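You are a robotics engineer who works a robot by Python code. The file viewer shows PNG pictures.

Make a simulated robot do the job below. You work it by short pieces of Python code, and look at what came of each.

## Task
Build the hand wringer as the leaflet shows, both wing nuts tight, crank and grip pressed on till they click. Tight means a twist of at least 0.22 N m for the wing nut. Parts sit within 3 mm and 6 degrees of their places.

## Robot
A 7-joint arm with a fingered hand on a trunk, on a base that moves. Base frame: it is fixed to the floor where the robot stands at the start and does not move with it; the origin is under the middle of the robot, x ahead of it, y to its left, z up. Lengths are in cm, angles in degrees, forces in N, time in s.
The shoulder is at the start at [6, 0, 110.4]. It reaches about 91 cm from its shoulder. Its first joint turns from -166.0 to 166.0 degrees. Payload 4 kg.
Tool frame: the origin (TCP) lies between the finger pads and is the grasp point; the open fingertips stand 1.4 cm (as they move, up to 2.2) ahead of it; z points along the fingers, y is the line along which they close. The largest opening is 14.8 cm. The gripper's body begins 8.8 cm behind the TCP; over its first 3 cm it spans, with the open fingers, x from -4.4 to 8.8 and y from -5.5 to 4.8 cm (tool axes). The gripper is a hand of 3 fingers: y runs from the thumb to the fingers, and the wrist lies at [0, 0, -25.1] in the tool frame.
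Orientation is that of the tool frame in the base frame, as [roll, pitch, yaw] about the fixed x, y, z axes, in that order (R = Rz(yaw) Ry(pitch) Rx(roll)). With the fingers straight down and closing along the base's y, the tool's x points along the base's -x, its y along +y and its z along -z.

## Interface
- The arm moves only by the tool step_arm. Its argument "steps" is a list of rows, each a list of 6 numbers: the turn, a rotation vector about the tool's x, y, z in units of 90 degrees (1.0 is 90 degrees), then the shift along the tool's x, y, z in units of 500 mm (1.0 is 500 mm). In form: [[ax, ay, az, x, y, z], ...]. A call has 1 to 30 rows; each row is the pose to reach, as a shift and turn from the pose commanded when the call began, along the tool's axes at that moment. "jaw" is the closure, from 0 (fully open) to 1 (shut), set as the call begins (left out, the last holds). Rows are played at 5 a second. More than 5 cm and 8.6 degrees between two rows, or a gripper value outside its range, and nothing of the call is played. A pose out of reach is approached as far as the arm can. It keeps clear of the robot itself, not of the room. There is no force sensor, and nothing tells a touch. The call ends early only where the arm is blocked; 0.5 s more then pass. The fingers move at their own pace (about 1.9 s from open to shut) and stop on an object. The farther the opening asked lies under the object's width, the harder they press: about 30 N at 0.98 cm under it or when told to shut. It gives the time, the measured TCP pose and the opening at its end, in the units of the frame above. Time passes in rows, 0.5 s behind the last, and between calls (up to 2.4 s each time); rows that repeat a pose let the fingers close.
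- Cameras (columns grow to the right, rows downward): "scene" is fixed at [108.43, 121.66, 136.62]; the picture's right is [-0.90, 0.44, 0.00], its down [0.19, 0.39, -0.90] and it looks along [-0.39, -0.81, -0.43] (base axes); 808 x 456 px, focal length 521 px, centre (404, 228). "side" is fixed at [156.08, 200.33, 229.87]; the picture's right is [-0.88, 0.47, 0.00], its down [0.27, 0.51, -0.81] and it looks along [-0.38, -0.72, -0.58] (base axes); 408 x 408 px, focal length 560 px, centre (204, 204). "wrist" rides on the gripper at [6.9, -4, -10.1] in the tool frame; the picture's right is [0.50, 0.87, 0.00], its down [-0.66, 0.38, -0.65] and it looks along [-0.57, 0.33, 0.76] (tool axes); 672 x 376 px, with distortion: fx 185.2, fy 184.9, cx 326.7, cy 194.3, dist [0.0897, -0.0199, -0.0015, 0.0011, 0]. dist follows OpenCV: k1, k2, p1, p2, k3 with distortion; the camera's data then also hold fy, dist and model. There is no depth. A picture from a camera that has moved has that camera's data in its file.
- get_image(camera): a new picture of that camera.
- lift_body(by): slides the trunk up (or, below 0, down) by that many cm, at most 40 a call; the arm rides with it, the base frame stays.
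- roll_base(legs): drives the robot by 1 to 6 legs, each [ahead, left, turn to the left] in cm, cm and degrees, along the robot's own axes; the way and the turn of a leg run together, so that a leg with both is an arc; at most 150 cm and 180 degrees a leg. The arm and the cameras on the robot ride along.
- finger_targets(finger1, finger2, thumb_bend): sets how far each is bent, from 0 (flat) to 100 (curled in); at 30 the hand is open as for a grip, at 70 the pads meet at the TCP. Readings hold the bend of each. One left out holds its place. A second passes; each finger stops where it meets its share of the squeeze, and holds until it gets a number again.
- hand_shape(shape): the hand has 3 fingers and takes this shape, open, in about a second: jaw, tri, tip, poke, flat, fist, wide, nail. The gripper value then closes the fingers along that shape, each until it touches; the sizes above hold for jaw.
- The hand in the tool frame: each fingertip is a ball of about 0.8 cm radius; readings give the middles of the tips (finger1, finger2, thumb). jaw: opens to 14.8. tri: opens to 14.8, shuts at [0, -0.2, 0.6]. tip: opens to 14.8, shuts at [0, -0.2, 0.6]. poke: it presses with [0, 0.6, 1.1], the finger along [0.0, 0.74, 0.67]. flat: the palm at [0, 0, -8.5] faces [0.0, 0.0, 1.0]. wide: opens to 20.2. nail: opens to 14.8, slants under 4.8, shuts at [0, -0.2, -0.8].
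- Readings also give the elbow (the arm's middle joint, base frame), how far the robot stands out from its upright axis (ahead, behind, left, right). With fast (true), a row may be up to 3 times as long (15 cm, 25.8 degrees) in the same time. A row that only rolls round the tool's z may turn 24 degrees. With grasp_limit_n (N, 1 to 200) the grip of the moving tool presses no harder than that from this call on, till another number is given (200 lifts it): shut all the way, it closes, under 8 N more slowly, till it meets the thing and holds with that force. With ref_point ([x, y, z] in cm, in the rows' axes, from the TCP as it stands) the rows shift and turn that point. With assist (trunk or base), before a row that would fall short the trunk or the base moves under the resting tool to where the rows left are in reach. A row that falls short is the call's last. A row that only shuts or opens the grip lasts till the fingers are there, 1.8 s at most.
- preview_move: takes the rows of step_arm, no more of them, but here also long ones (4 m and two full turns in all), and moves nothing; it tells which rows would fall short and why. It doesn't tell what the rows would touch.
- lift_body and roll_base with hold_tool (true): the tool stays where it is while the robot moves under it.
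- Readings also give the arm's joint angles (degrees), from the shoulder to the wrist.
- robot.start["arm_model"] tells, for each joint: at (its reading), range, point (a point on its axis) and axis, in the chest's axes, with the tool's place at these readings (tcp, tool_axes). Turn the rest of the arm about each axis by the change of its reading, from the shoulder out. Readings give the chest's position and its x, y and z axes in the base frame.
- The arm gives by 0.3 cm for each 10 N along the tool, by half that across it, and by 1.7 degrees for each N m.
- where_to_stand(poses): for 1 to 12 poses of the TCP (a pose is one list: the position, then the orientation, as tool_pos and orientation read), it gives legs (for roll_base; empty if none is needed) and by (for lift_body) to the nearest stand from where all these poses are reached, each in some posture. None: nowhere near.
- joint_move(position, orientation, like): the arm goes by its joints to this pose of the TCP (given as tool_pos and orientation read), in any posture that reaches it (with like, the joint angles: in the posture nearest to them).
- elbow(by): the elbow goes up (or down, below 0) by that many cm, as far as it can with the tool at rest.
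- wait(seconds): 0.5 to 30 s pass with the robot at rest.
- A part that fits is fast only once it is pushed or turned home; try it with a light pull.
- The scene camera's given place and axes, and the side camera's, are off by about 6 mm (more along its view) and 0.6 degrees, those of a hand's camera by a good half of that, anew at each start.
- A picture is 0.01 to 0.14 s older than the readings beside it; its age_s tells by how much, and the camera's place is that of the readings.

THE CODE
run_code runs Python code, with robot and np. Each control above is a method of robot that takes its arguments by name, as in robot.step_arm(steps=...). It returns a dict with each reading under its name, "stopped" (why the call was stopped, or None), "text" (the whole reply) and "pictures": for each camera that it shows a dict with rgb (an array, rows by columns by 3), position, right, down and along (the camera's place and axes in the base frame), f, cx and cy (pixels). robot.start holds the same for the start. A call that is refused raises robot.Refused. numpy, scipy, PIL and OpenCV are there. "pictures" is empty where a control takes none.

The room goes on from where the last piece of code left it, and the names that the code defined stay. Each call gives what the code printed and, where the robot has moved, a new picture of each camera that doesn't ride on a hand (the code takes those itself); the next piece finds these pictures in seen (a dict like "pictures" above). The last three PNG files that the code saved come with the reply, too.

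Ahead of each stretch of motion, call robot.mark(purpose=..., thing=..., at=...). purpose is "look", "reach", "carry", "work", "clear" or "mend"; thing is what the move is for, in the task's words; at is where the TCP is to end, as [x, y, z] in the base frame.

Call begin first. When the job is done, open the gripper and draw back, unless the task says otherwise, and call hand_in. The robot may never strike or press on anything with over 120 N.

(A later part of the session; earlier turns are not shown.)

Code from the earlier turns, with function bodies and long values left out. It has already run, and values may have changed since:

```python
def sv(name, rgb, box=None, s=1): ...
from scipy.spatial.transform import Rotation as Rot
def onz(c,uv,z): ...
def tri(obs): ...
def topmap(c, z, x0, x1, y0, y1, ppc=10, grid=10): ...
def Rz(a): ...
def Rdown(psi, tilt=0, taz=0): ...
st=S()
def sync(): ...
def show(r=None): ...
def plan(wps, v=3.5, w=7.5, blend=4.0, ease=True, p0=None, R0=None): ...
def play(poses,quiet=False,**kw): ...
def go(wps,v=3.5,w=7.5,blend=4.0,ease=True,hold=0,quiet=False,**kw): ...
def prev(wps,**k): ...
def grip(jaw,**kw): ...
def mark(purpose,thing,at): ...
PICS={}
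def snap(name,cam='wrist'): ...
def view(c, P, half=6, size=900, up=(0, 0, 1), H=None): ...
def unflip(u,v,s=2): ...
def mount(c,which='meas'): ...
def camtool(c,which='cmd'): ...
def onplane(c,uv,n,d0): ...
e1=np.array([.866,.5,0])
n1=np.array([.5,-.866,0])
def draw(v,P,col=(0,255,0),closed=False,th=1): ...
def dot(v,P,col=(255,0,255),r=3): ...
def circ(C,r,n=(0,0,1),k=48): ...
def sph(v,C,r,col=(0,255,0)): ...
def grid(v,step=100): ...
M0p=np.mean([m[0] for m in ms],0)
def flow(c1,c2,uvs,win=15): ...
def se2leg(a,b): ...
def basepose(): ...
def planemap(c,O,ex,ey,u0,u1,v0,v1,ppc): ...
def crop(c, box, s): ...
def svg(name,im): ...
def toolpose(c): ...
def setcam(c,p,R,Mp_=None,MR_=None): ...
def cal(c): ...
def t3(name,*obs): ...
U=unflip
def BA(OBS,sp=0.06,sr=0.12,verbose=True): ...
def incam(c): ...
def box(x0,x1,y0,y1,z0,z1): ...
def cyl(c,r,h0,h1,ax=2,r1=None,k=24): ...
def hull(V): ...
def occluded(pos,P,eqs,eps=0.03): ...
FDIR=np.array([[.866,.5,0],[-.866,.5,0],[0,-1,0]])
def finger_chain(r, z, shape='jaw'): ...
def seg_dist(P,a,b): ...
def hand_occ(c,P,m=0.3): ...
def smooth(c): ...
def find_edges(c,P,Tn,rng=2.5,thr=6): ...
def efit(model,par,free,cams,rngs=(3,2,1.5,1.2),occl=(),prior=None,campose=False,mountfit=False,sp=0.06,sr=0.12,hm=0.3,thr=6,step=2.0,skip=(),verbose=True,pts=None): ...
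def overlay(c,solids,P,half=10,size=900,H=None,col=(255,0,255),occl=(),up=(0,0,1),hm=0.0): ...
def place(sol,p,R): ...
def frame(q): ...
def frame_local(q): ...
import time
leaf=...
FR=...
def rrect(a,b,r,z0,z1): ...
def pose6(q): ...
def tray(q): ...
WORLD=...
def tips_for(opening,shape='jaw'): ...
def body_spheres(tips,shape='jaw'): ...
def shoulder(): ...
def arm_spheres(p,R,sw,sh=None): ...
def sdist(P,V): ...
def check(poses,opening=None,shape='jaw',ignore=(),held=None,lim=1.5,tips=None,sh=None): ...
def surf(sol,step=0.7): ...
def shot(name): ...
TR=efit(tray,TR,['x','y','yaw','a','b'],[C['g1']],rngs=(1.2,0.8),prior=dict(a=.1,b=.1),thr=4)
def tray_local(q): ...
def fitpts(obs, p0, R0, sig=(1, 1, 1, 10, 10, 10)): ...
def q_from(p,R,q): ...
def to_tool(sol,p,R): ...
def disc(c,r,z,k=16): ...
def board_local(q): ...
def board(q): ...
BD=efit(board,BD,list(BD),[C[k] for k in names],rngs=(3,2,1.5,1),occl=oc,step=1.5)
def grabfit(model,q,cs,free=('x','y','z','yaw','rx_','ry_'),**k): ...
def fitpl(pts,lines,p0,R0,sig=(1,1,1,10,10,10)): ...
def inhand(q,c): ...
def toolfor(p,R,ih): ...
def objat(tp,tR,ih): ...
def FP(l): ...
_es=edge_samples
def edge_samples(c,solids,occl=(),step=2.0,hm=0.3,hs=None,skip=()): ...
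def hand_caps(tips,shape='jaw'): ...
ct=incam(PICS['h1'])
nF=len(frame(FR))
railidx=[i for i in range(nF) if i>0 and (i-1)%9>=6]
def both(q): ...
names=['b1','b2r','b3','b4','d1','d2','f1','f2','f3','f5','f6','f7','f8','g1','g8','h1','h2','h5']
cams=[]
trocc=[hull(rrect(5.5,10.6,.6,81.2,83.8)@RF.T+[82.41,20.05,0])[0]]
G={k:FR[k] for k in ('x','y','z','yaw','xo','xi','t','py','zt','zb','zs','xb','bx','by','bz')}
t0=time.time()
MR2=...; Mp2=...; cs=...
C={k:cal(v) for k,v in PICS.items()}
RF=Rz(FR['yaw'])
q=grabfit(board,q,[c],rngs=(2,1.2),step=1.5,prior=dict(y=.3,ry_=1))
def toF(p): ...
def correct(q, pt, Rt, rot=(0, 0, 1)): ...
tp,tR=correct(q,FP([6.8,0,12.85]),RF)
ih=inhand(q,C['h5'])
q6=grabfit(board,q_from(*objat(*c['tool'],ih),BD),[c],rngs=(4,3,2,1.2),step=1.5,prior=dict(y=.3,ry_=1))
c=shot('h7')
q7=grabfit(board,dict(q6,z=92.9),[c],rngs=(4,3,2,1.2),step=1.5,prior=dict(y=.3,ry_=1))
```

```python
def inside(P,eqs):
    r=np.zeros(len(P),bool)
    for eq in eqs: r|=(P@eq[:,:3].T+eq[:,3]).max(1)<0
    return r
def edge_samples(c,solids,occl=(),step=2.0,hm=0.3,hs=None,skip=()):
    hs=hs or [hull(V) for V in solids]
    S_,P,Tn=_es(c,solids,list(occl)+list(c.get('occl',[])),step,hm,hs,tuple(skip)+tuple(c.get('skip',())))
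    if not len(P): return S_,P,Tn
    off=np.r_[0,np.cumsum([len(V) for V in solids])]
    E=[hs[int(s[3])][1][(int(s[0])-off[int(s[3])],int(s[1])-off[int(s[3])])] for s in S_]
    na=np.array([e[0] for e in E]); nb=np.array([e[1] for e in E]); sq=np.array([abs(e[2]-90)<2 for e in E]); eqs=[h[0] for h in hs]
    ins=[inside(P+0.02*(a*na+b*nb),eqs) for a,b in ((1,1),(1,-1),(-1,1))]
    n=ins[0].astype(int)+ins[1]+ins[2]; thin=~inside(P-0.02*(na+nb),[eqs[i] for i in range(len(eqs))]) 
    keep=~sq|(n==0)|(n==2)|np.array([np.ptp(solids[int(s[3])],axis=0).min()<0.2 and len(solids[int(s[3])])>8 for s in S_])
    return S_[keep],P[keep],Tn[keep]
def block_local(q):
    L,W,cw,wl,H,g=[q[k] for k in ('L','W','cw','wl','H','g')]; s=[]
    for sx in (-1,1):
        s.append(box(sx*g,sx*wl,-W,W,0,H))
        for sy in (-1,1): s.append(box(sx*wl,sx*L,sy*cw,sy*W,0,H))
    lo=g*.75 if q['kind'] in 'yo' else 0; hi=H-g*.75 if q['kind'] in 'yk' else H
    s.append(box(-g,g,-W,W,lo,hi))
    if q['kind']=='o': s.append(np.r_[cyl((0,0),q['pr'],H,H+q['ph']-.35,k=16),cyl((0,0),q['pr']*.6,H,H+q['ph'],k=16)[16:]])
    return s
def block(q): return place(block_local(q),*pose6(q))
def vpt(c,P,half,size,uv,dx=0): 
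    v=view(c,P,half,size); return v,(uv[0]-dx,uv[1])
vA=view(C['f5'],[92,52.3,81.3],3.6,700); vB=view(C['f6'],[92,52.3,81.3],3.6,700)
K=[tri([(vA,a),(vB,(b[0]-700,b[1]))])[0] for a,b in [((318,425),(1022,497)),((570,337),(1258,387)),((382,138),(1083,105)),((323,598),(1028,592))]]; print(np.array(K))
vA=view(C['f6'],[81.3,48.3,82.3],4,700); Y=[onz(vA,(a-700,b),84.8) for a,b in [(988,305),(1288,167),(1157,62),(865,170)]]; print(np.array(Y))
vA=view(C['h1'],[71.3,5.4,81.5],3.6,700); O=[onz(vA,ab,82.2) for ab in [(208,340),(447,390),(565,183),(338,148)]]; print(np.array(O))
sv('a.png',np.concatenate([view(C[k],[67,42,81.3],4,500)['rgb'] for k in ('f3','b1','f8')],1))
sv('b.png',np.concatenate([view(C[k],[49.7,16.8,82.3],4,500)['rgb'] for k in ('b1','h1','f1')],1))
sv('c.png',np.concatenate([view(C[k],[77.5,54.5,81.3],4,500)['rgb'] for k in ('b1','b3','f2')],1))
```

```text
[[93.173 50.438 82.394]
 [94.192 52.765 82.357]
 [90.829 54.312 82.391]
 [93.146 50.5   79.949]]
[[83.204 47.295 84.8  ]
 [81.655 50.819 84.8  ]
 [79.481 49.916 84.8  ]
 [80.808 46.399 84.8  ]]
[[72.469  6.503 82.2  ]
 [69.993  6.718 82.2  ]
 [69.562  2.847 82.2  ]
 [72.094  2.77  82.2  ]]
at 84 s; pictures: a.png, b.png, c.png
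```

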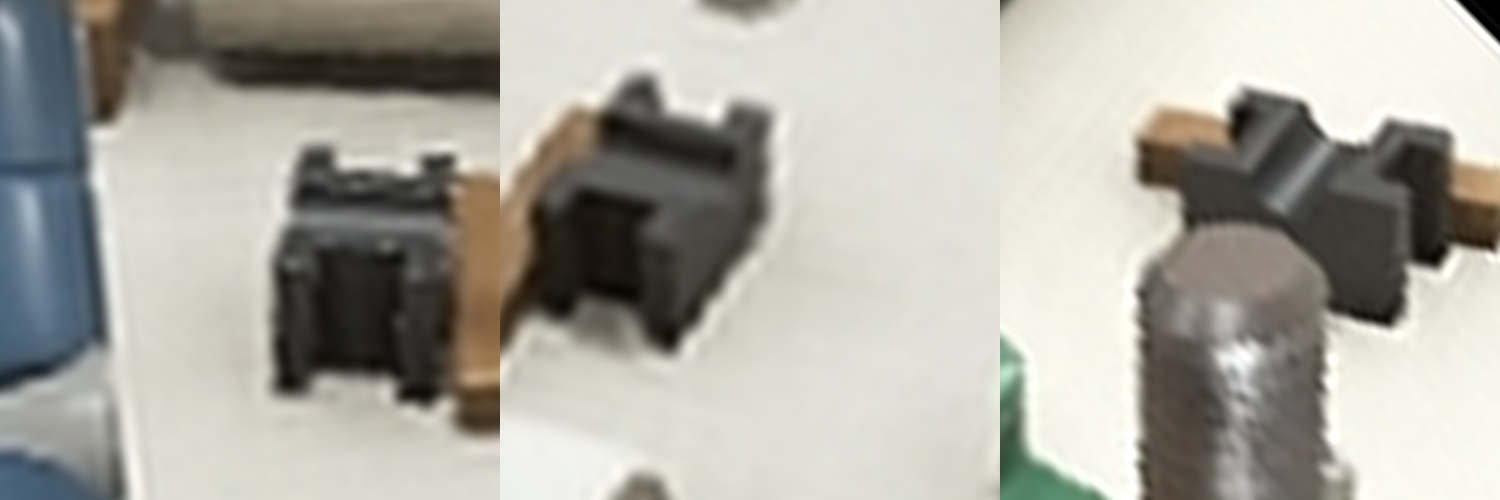

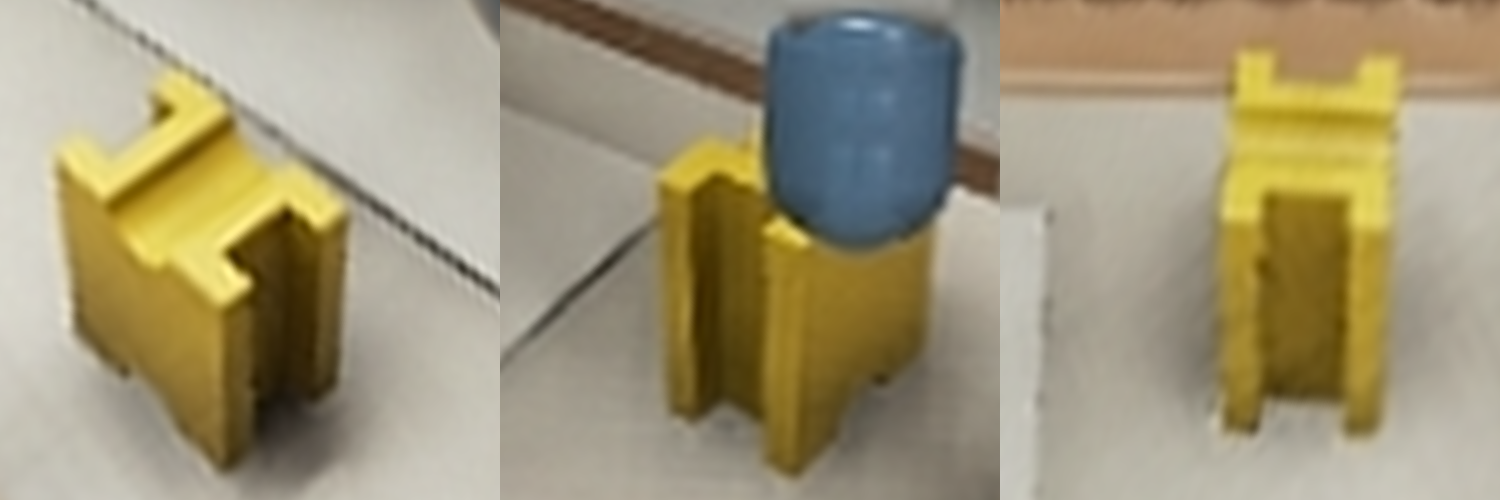

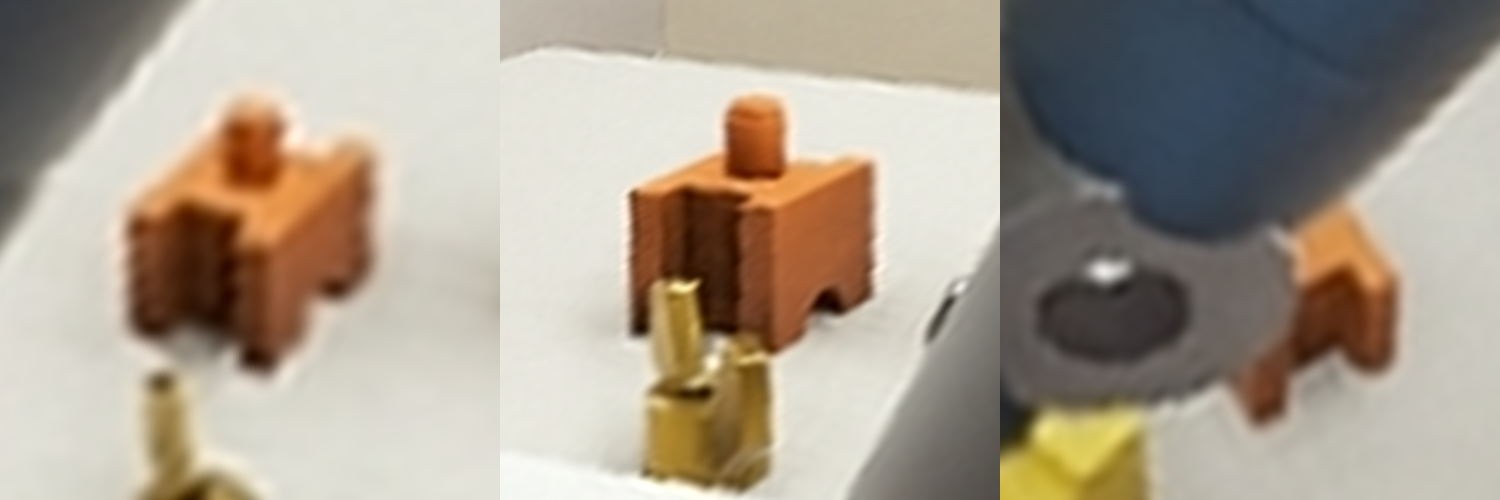

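```python
def allocc(ex=()): return [hull(V)[0] for k,s in WORLD.items() if k not in ex and k in('frame','leaflet') for V in s]
B0=dict(L=1.88,W=1.28,cw=0.68,wl=1.15,g=0.58,z=80.0)
K1=dict(B0,kind='k',H=2.4,x=92.0,y=52.38,yaw=-24.5)
K1=efit(block,K1,['x','y','yaw','L','W','cw','wl','g','H'],[C[k] for k in ('f2','f3','f5','f6','f7')],rngs=(2,1.5,1),step=1,thr=3)
dims={k:K1[k] for k in ('L','W','cw','wl','g')}
Y1=dict(B0,**dims,kind='y',H=4.8,x=81.3,y=48.6,yaw=113.5) if False else dict({**B0,**dims},kind='y',H=4.8,x=81.3,y=48.6,yaw=113.5)
Y1=efit(block,Y1,['x','y','yaw','H'],[C[k] for k in ('f2','f3','f5','f6','b1','b2r')],rngs=(2,1.5,1),step=1,occl=allocc())
O2=dict({**B0,**dims},kind='o',H=2.3,pr=.45,ph=1.2,x=71.1,y=4.8,yaw=84)
O2=efit(block,O2,['x','y','yaw','H','pr','ph'],[C[k] for k in ('h1','h4','g1','g3','f8','d2','f7','h6')],rngs=(3,2,1.5,1),step=1,occl=allocc())
Y2=dict(Y1,x=49.6,y=17.0,yaw=15)
Y2=efit(block,Y2,['x','y','yaw','H'],[C[k] for k in ('b1','h1','f1','f7','g5','h5','h6')],rngs=(3,2,1.5,1),step=1,occl=allocc())
K2=dict(K1,x=67,y=42.5,yaw=-15)
K2=efit(block,K2,['x','y','yaw'],[C[k] for k in ('f3','b1','f5','f6','b2r','d2','h6')],rngs=(3,2,1.5,1),step=1,occl=allocc())
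O1=dict(O2,x=77.4,y=54.6,yaw=10)
O1=efit(block,O1,['x','y','yaw'],[C[k] for k in ('b1','b3','b4','f2')],rngs=(3,2,1.5,1),step=1,occl=allocc())
def ov(q,k,model=None,half=3.5,size=450,dz=1.5): return overlay(C[k],(model or block)(q),[q['x'],q['y'],q['z']+dz],half,size)['rgb']
sv('a.png',np.concatenate([np.concatenate([ov(K1,'f5'),ov(Y1,'f6',dz=2.4),ov(O2,'h1')],1),np.concatenate([ov(Y2,'b1',dz=2.4),ov(K2,'f6'),ov(O1,'b3')],1)]))
```

```text
x=91.993(0.00) y=52.383(0.00) yaw=-25.128(0.09) L=1.888(0.01) W=1.275(0.00) cw=0.691(0.00) wl=1.193(0.01) g=0.677(0.01) H=2.377(0.01)
   f2 205 med|e|=0.40 
   f3 330 med|e|=0.15 
   f5 494 med|e|=0.14 
   f6 355 med|e|=0.12 
   f7 161 med|e|=0.31 
x=81.326(0.02) y=48.559(0.01) yaw=110.821(0.28) H=4.856(0.02)
   f2 105 med|e|=0.29 
   f3 128 med|e|=0.22 
   f5 287 med|e|=0.19 
   f6 255 med|e|=0.20 
   b1 132 med|e|=0.17 
   b2r 36 med|e|=0.25 
x=71.023(0.00) y=4.923(0.01) yaw=84.941(0.20) H=2.426(0.01) pr=0.529(0.01) ph=1.204(0.02)
   h1 269 med|e|=0.38 
   h4 224 med|e|=0.60 
   g1 188 med|e|=0.20 
   g3 220 med|e|=0.63 
   f8 177 med|e|=0.24 
   d2 171 med|e|=0.24 
   f7 125 med|e|=0.22 
   h6 163 med|e|=0.55 
x=49.474(0.02) y=17.202(0.02) yaw=15.081(0.51) H=4.828(0.01)
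   b1 124 med|e|=0.53 
   h1 87 med|e|=0.40 
   f1 123 med|e|=0.45 
   f7 97 med|e|=0.43 
   g5 181 med|e|=0.39 
   h5 97 med|e|=0.40 
   h6 160 med|e|=0.45 
x=67.125(0.03) y=42.524(0.02) yaw=-19.615(0.70)
   f3 70 med|e|=0.33 
   b1 57 med|e|=0.43 
   f5 114 med|e|=0.46 
   f6 78 med|e|=0.45 
   b2r 51 med|e|=0.40 
   d2 42 med|e|=0.40 
   h6 49 med|e|=0.34 
x=77.841(0.03) y=54.643(0.02) yaw=3.861(0.52)
   b1 0 med|e|=-1.00 
   b3 150 med|e|=0.24 
   b4 168 med|e|=0.30 
   f2 23 med|e|=0.23
at 84 s; pictures: a.png
```

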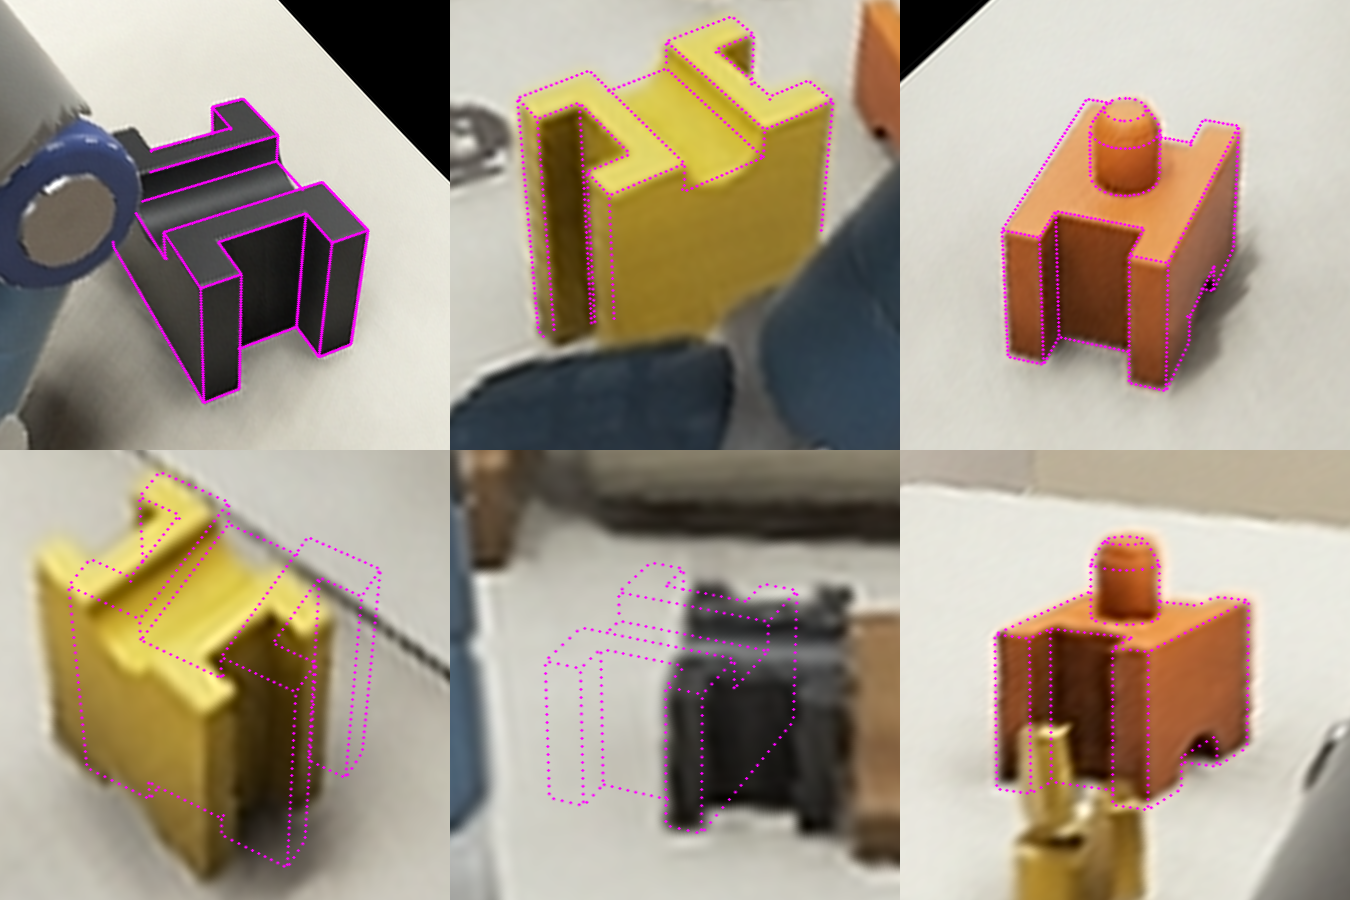

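```python
dims=dict(L=1.89,W=1.28,cw=0.68,wl=1.18,g=0.67)
for q in (K1,K2,Y1,Y2,O1,O2): q.update(dims)
K1['H']=K2['H']=2.4; Y1['H']=Y2['H']=4.82; O1['H']=O2['H']=2.4
K2.update(x=67.3,y=43.7,yaw=-3)
K2=efit(block,K2,['x','y','yaw'],[C[k] for k in ('f3','b1','f5','f6','b2r','d2','h6')],rngs=(2.5,2,1.5,1),step=1,occl=allocc())
Y2.update(x=49.3,y=17.8,yaw=-10)
Y2=efit(block,Y2,['x','y','yaw'],[C[k] for k in ('b1','h1','f1','f7','g5','h5','h6')],rngs=(3,2,1.5,1),step=1,occl=allocc())
sv('a.png',np.concatenate([np.concatenate([ov(Y2,'b1',dz=2.4),ov(Y2,'f1',dz=2.4),ov(Y2,'h1',dz=2.4)],1),np.concatenate([ov(K2,'f5'),ov(K2,'f6'),ov(K2,'d2')],1)]))
sv('b.png',np.concatenate([topmap(C[k],81,61,73,39,50,50,1) for k in ('f6','b1')],1))
```

```text
x=67.450(0.02) y=43.891(0.01) yaw=-2.062(0.38)
   f3 162 med|e|=0.20 
   b1 112 med|e|=0.25 
   f5 205 med|e|=0.29 
   f6 161 med|e|=0.23 
   b2r 124 med|e|=0.27 
   d2 78 med|e|=0.30 
   h6 71 med|e|=0.20 
x=49.730(0.01) y=17.787(0.01) yaw=-2.494(0.20)
   b1 252 med|e|=0.30 
   h1 180 med|e|=0.27 
   f1 205 med|e|=0.17 
   f7 120 med|e|=0.25 
   g5 247 med|e|=0.35 
   h5 158 med|e|=0.24 
   h6 208 med|e|=0.33
at 84 s; pictures: a.png, b.png
```

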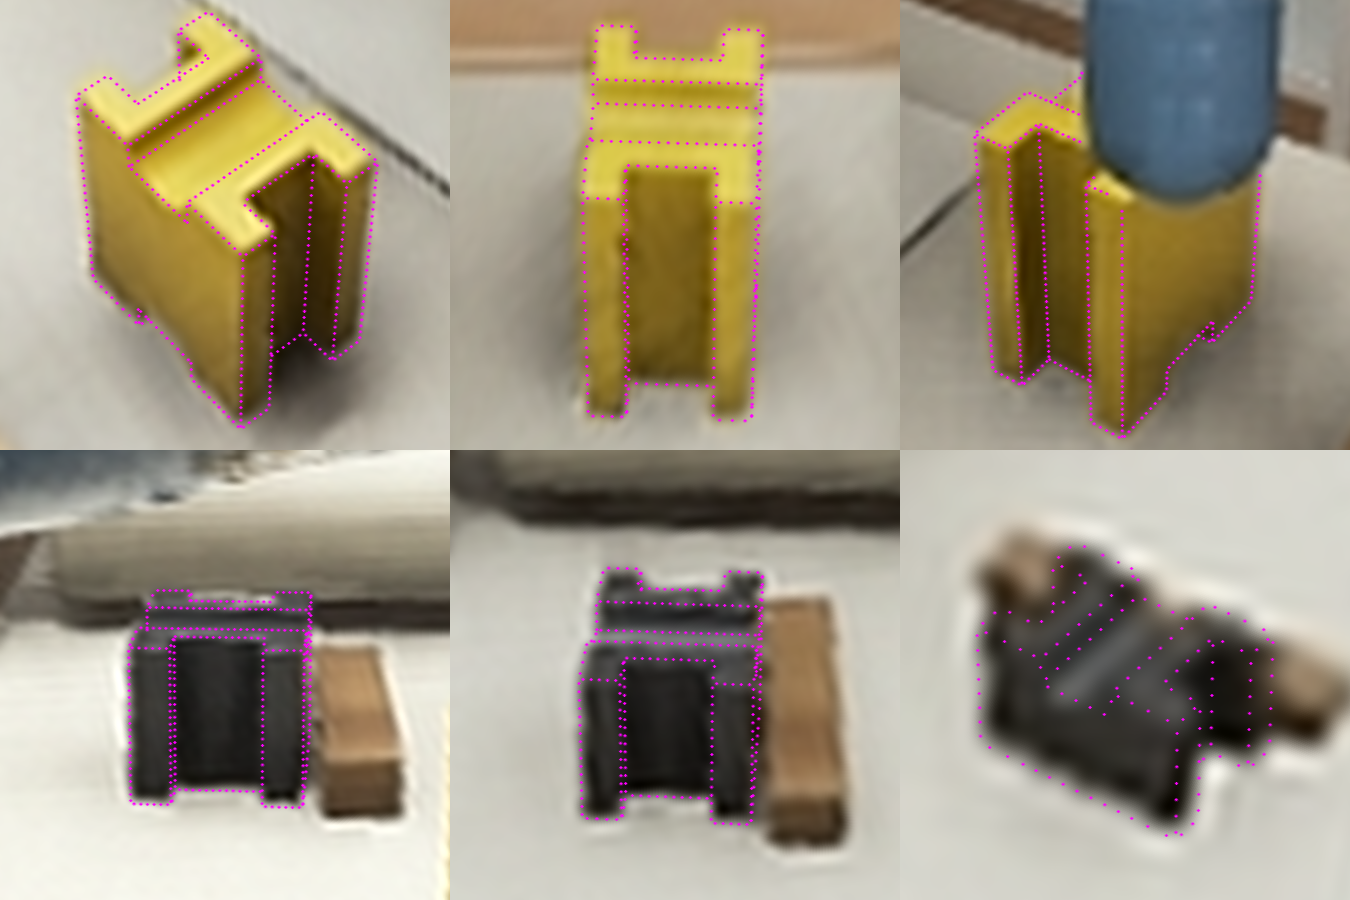

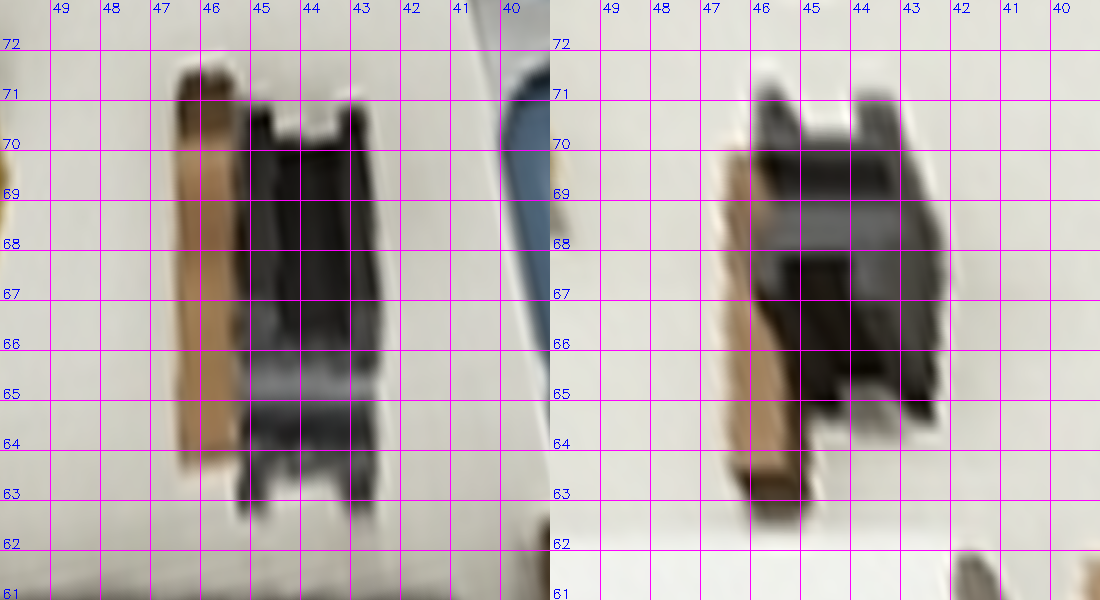

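```python
def bbox(q): return place([box(-q['L'],q['L'],-q['W'],q['W'],0,q['H'])]+([cyl((0,0),.53,q['H'],q['H']+1.2)] if q['kind']=='o' else []),*pose6(q))
WORLD.update(blk1=bbox(K1),blk2=bbox(K2),yel1=bbox(Y1),yel2=bbox(Y2),org1=bbox(O1),org2=bbox(O2),sticks=[box(63.6,70.2,45.3,46.45,80,81),box(63.6,70.4,63,64.5,80,81),box(66,70.4,-13,-11.8,80,81),box(66,70.4,-18.8,-17.6,80,81)])
def fingers(**k):
    r=robot.finger_targets(**k); st.last=r; show(); print(r['fingertips']); return r
def blockgrasp(q,psi,h,off):
    R=Rdown(psi); return np.array([q['x'],q['y'],q['z']+h+0.6])+R[:,1]*off,R
gp,gR=blockgrasp(K1,K1['yaw']+180,1.15,1.65)
mark('reach','black bearing block',gp)
wp=[([88.3,20.5,99],None),([91,29,108],Rdown(115)),([91.5,44,104],Rdown(145)),(gp+[0,0,6],gR)]
ps=plan(wp,v=4,blend=6); check(ps,9,lim=2,ignore=['board']); 
play(ps[:2],quiet=True); play(ps[2:],jaw=0.66)
fingers(finger1=64,finger2=64)
c=shot('k1'); sv('a.png',c['rgb'][::-1,::-1],s=2)
q=efit(block,K1,['x','y','yaw'],[c],rngs=(2.5,1.5,1),step=1,thr=3)
```

```text
clearance: frame-f2distal 1.31 at [ 90.5  28.  106.1]
t=87.3 T-pos [91.24 51.13 87.69] err [-0.05  0.24 -0.06] rot err [-0.1 -0.   0.4] open 6.81 bend [51.0, 52.0, 52.0] J [23.6, 27.3, -22.2, 124.7, 19.6, 31.4, -125.7] stopped: None
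t=88.6 T-pos [91.23 51.1  87.71] err [-0.06  0.21 -0.04] rot err [-0.   0.1  0.3] open 4.52 bend [59.0, 61.0, 52.0] J [23.5, 27.2, -22.2, 124.9, 19.7, 31.2, -125.7] stopped: None
[[2.4, 1.41, 0.63], [-2.13, 1.23, 0.69], [0.03, -4.21, 0.64]]
x=92.023(0.01) y=52.351(0.01) yaw=-25.078(0.32)
   k1 305 med|e|=0.17
at 89 s; pictures: scene, side, a.png
```

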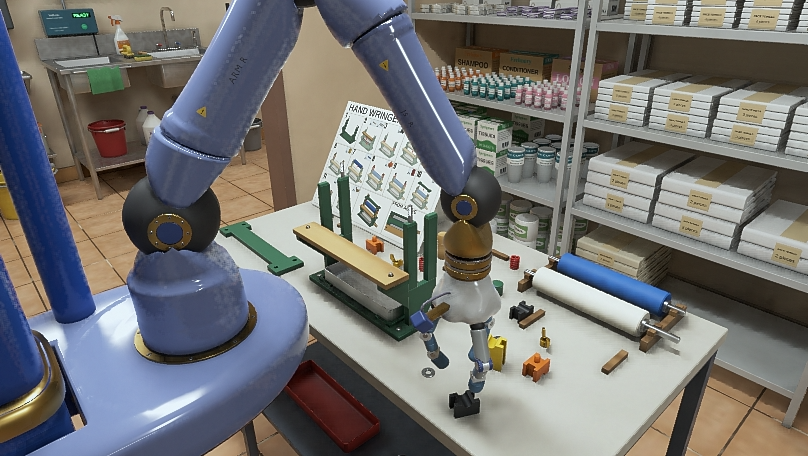

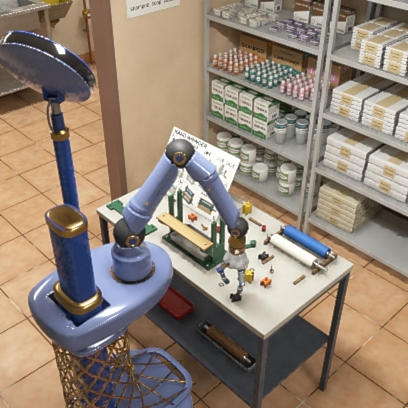

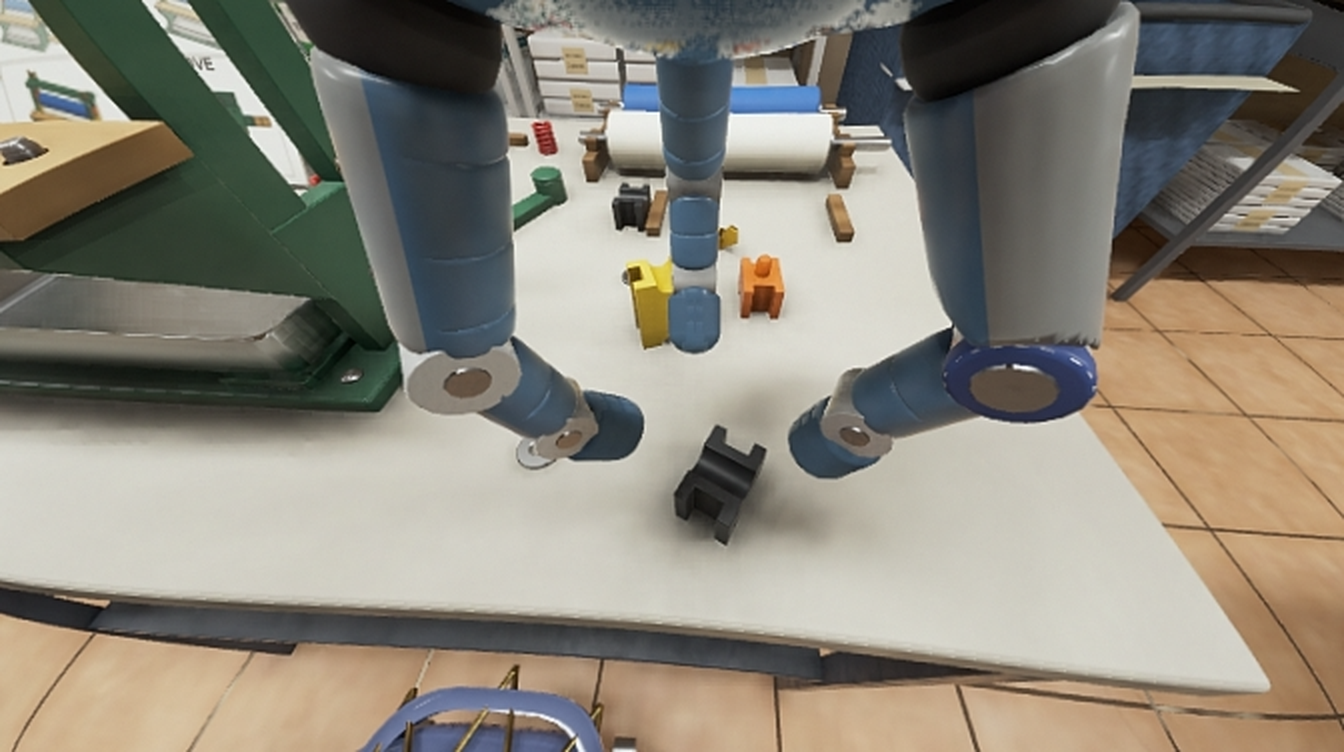

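```python
K1.update(x=92.01,y=52.36)
gp,gR=blockgrasp(K1,K1['yaw']+180,1.12,1.5)
go([(gp,gR)],v=1.8,grasp_limit_n=8); print(st.last['fingertips'])
c=shot('k2')
fingers(finger1=70,finger2=70,thumb_bend=66)
c=shot('k3'); sv('a.png',np.concatenate([view(C[k],st.p,5,700)['rgb'] for k in('k2','k3')],1))
```

```text
t=90.1 T-pos [91.37 51.09 81.65] err [ 0.    0.09 -0.07] rot err [-0.1  0.   0.3] open 3.93 bend [64.0, 64.0, 52.0] J [29.8, 36.0, -15.2, 124.8, 24.6, 22.0, -130.3] stopped: None
[[1.65, 1.04, 0.54], [-1.7, 1.06, 0.61], [0.03, -4.21, 0.64]]
t=91.4 T-pos [91.39 51.21 81.82] err [0.02 0.21 0.1 ] rot err [0.2 0.  0.2] open 2.52 bend [68.0, 68.0, 61.0] J [29.4, 35.8, -15.5, 124.9, 24.4, 21.9, -130.0] stopped: None
[[0.9, 0.62, 0.65], [-0.97, 0.65, 0.8], [-0.04, -3.27, 0.96]]
at 91 s; pictures: scene, side, a.png
```

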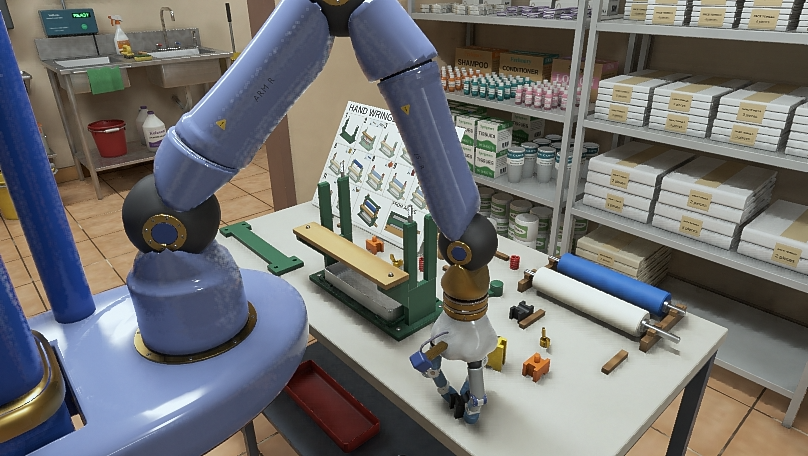

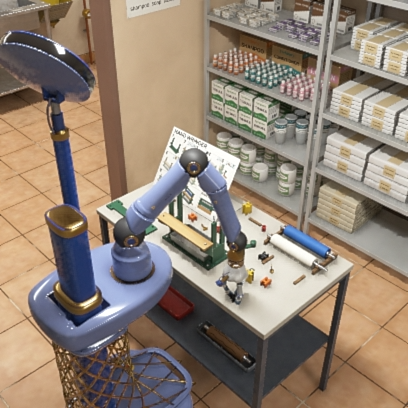

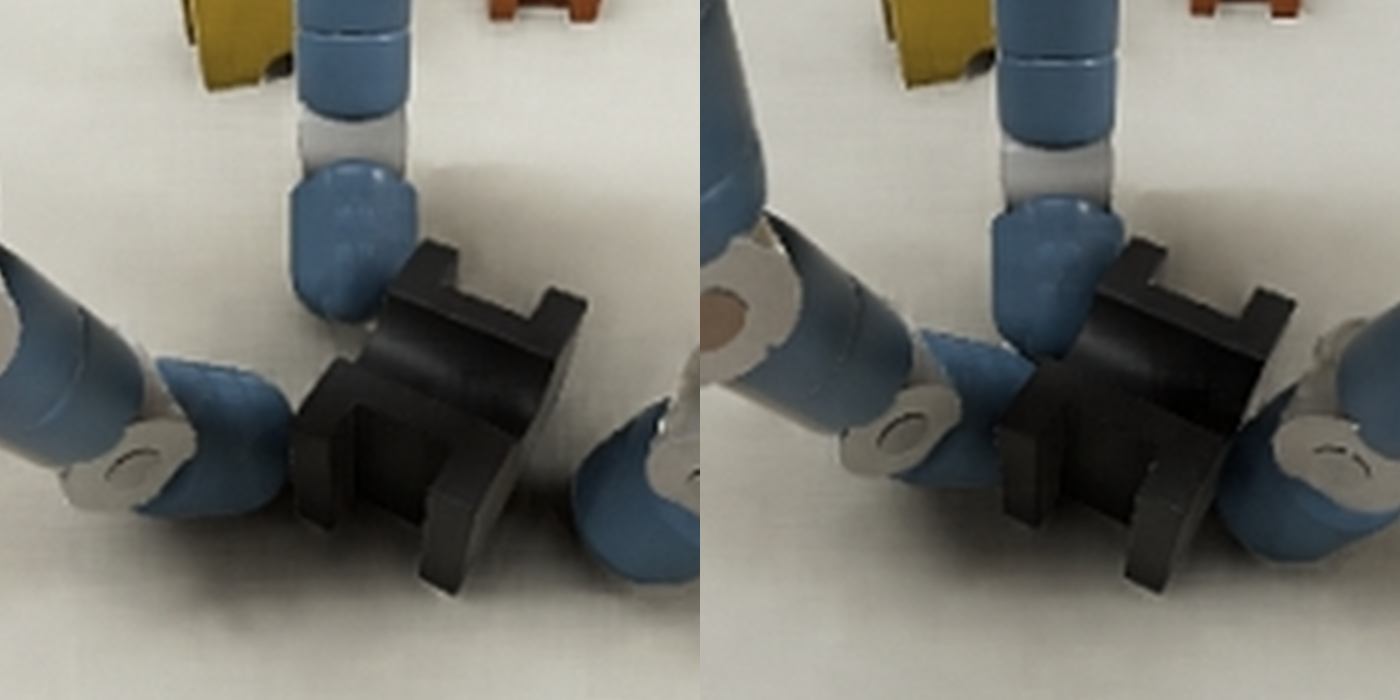

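```python
mark('carry','black bearing block',FP([0,11.2,16.5]))
del WORLD['blk1']
go([(st.p+[0,0,5],None)],v=2.0); print(st.last['fingertips'])
c=shot('k4')
def heldfit(model,q,c,ih,rngs=(5,3,2,1.2),hm=0.1,**k):
    q=q_from(*objat(*c['tool'],ih),q)
    return grabfit(model,q,[c],rngs=rngs,step=1,thr=3,hm=hm,**k)
ih=inhand(K1,C['k3'])
q=heldfit(block,K1,c,ih); ih=inhand(q,c); print(ih[0],np.degrees(Rot.from_matrix(ih[1]@np.diag([1,-1,-1.])).as_rotvec()))
sv('a.png',overlay(c,block(q),st.p,4,900)['rgb'])
```

```text
t=92.6 T-pos [91.33 51.15 86.71] err [-0.05  0.15 -0.01] rot err [0.1 0.2 0.2] open 2.35 bend [69.0, 69.0, 61.0] J [25.6, 28.3, -20.0, 125.2, 19.6, 29.3, -125.8] stopped: None
[[0.69, 0.56, 0.72], [-0.79, 0.5, 0.68], [-0.04, -3.27, 0.96]]
x=91.834(0.02) y=52.371(0.01) z=84.964(0.03) yaw=-25.793(0.27) rx_=-5.283(0.41) ry_=-0.526(0.95)
   k4 284 med|e|=0.15 
[-0.024 -1.373  1.786] [-5.236  0.675  0.946]
at 93 s; pictures: scene, side, a.png
```

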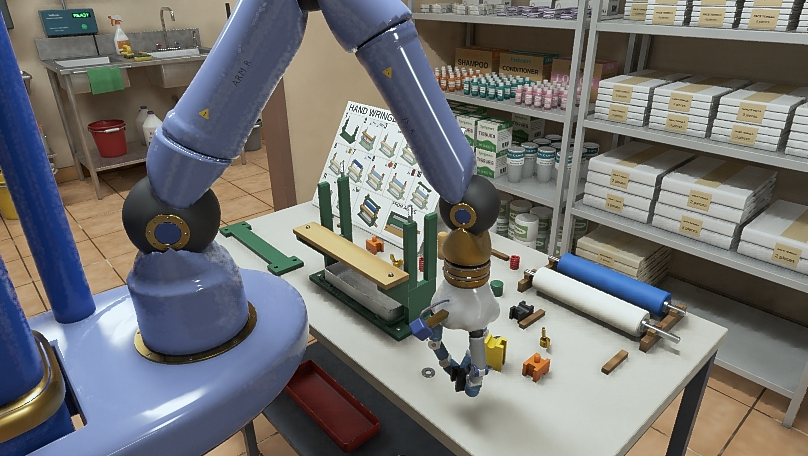

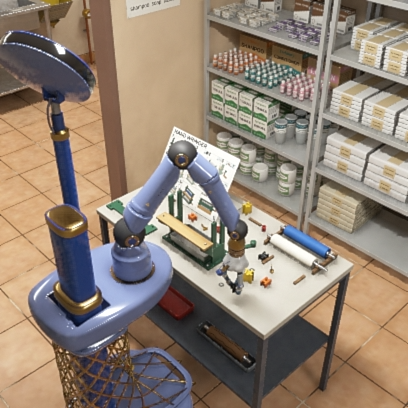

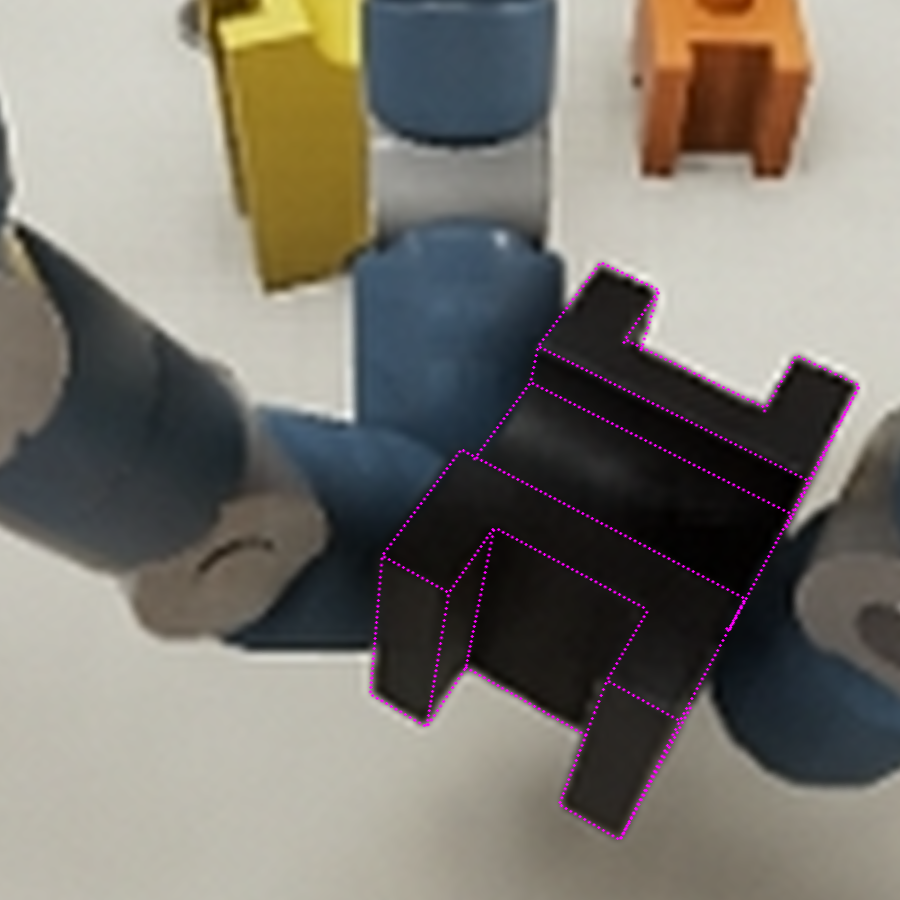

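```python
def frame_check(c,held=(),free=('x','y','z','yaw'),rngs=(2,1.2)):
    oc=[hull(V)[0] for V in list(held)]+trocc+[hull(V)[0] for k in WORLD if k.startswith('in_') or k=='board' for V in WORLD[k]]
    d=dict(c); d['skip']=railidx
    return efit(frame,FR,list(free),[d],rngs=rngs,occl=oc,prior=dict(x=.12,y=.12,z=.1,yaw=.2),step=1.5)
def rel(q,fq):
    p,R=pose6(q); Rf=Rz(fq['yaw']); e=Rot.from_matrix(Rf.T@R).as_euler('xyz',degrees=True)
    return Rf.T@(p-[fq['x'],fq['y'],fq['z']]),e
def correct2(q,fq,l,Rl=np.eye(3),rot=(1,1,1)):
    Rf=Rz(fq['yaw']); return correct(q,np.array([fq['x'],fq['y'],fq['z']])+Rf@np.array(l,float),Rf@Rl,rot)
held=surf(to_tool(bbox(q),*c['tool']),0.8)
tp,tR=toolfor(FP([0,12.5,24.6]),RF,ih)
wp=[(st.p+[-1,-3,17],Rdown(168)),(tp+[0.5,2,2.5],tR),(tp,tR)]
ps=plan(wp,v=3.5,blend=4); check(ps,held=held,lim=1.5); play(ps); print(st.last['fingertips'])
c=shot('k5'); q=heldfit(block,K1,c,ih,rngs=(3,2,1.2)); ih=inhand(q,c); fq=frame_check(c,block(q)); print(rel(q,fq))
sv('a.png',overlay(c,block(q)+frame(fq),FP([0,12.5,23]),6,1000)['rgb'])
```

```text
clearance: frame-held 0.63 at [ 82.4  31.  106.3]
t=95.7 T-pos [ 82.45  30.94 106.36] err [ 0.08 -0.05  0.08] rot err [ 0.1 -0.   0.3] open 2.3 bend [69.0, 69.0, 61.0] J [-3.6, 3.4, -8.2, 115.9, -5.4, 59.6, -93.7] stopped: None
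[[0.74, 0.32, 0.58], [-0.7, 0.35, 0.66], [-0.04, -3.27, 0.96]]
x=82.371(0.03) y=32.459(0.01) z=104.566(0.04) yaw=0.527(0.23) rx_=0.276(0.40) ry_=0.115(0.41)
   k5 380 med|e|=0.15 
x=82.508(0.01) y=20.088(0.01) z=80.004(0.02) yaw=0.559(0.05)
   k5 506 med|e|=0.26 
(array([-0.016, 12.371, 24.562]), array([ 0.276,  0.115, -0.032]))
at 96 s; pictures: scene, side, a.png
```

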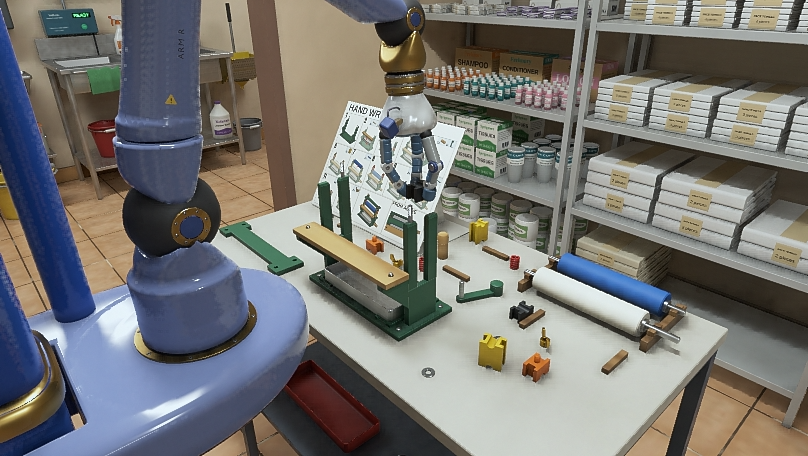

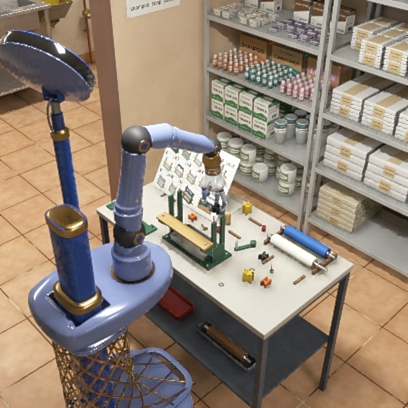

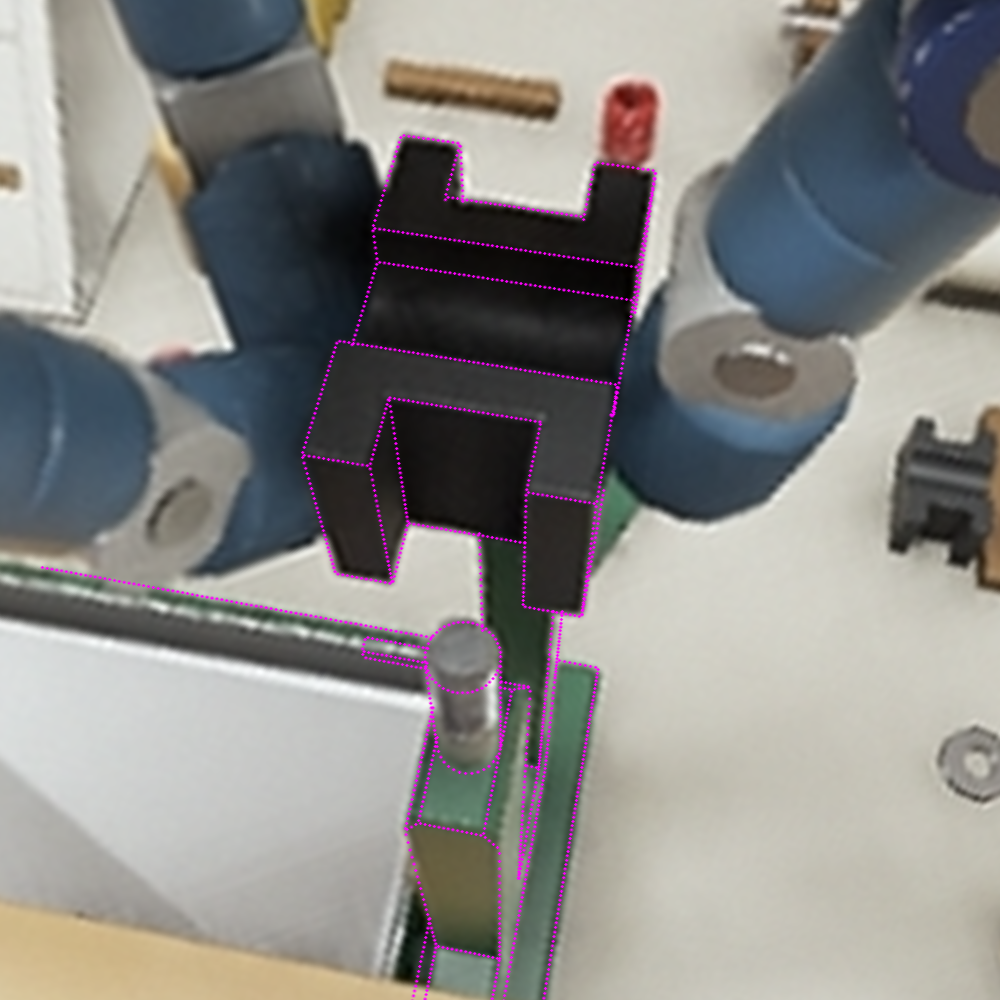

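```python
tp,tR=correct2(q,fq,[0,12.5,21.8])
go([(tp+[0,0,1.5],tR),(tp,tR),(tp+[0,0,-2.3],tR)],v=0.8,blend=0,ease=False); print(st.last['fingertips'])
c=shot('k6'); q=heldfit(block,K1,c,ih,rngs=(3,2,1.2),occl=[hull(V)[0] for V in frame(FR)]); fq=frame_check(c,block(q)); print(rel(q,fq))
sv('a.png',overlay(c,block(q)+frame(fq),FP([0,12.5,21]),6,1000)['rgb'])
check(plan([(st.p+[0,0,-5.1],None)]),lim=1.5)
```

```text
t=97.6 T-pos [ 82.42  31.24 101.11] err [ 0.04  0.12 -0.12] rot err [0.2 0.2 0.2] open 2.39 bend [69.0, 69.0, 61.0] J [-2.9, 7.7, -8.3, 120.8, -5.1, 50.4, -94.0] stopped: None
[[0.82, 0.55, 0.58], [-0.85, 0.63, 0.6], [0.12, -3.21, 0.97]]
x=82.258(0.03) y=32.582(0.01) z=99.539(0.04) yaw=0.807(0.24) rx_=-0.636(0.41) ry_=0.628(0.51)
   k6 309 med|e|=0.16 
x=82.422(0.01) y=20.047(0.01) z=80.008(0.01) yaw=0.571(0.03)
   k6 621 med|e|=0.24 
(array([-0.04 , 12.536, 19.531]), array([-0.636,  0.628,  0.235]))
clearance: frame-f1distal 0.47 at [82.4 31.1 98.7]
at 98 s; pictures: scene, side, a.png
```

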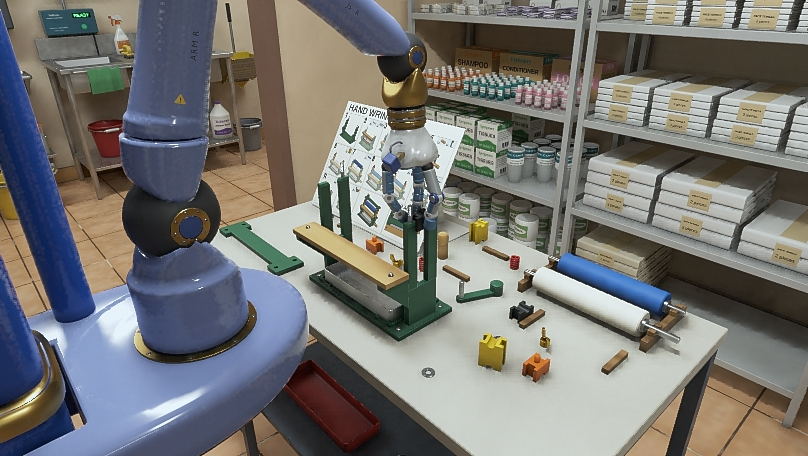

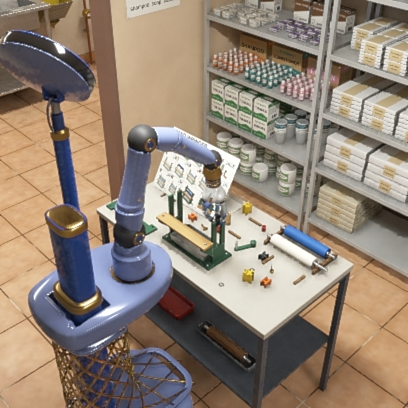

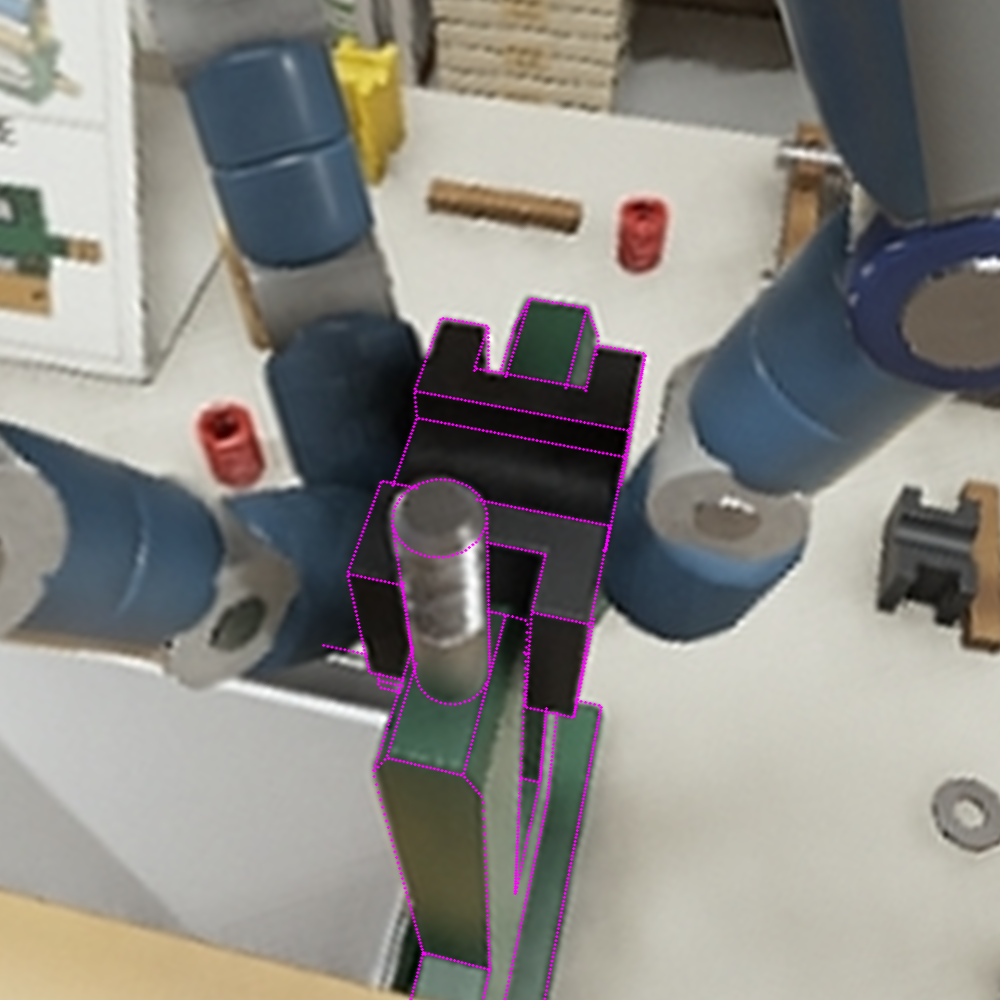

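```python
go([(st.p+[0.02,-0.03,-5.0],None)],v=1.3); print(st.last['fingertips'])
mark('clear','black bearing block',st.p+[0,0,10])
fingers(finger1=64,finger2=64,thumb_bend=52)
c=shot('k7'); sv('a.png',c['rgb'][::-1,::-1],s=2)
KR=q_from(FP([0,12.5,8.55]),RF,K1)
sv('b.png',overlay(c,block(KR)+frame(FR),FP([0,12.5,10]),5,800)['rgb'])
```

```text
t=99.1 T-pos [82.45 31.17 96.27] err [0.05 0.08 0.04] rot err [0.2 0.2 0.2] open 2.44 bend [69.0, 69.0, 63.0] J [-2.6, 12.9, -8.0, 124.4, -5.0, 41.7, -93.4] stopped: None
[[0.79, 0.76, 0.54], [-0.85, 0.63, 0.6], [0.05, -3.16, 1.07]]
t=100.4 T-pos [82.46 31.18 96.29] err [0.06 0.09 0.06] rot err [0.2 0.2 0.2] open 3.84 bend [64.0, 65.0, 54.0] J [-2.6, 12.8, -8.0, 124.4, -5.0, 41.7, -93.4] stopped: None
[[1.62, 1.02, 0.7], [-1.48, 0.91, 0.59], [0.06, -4.08, 0.8]]
at 100 s; pictures: scene, side, a.png, b.png
```

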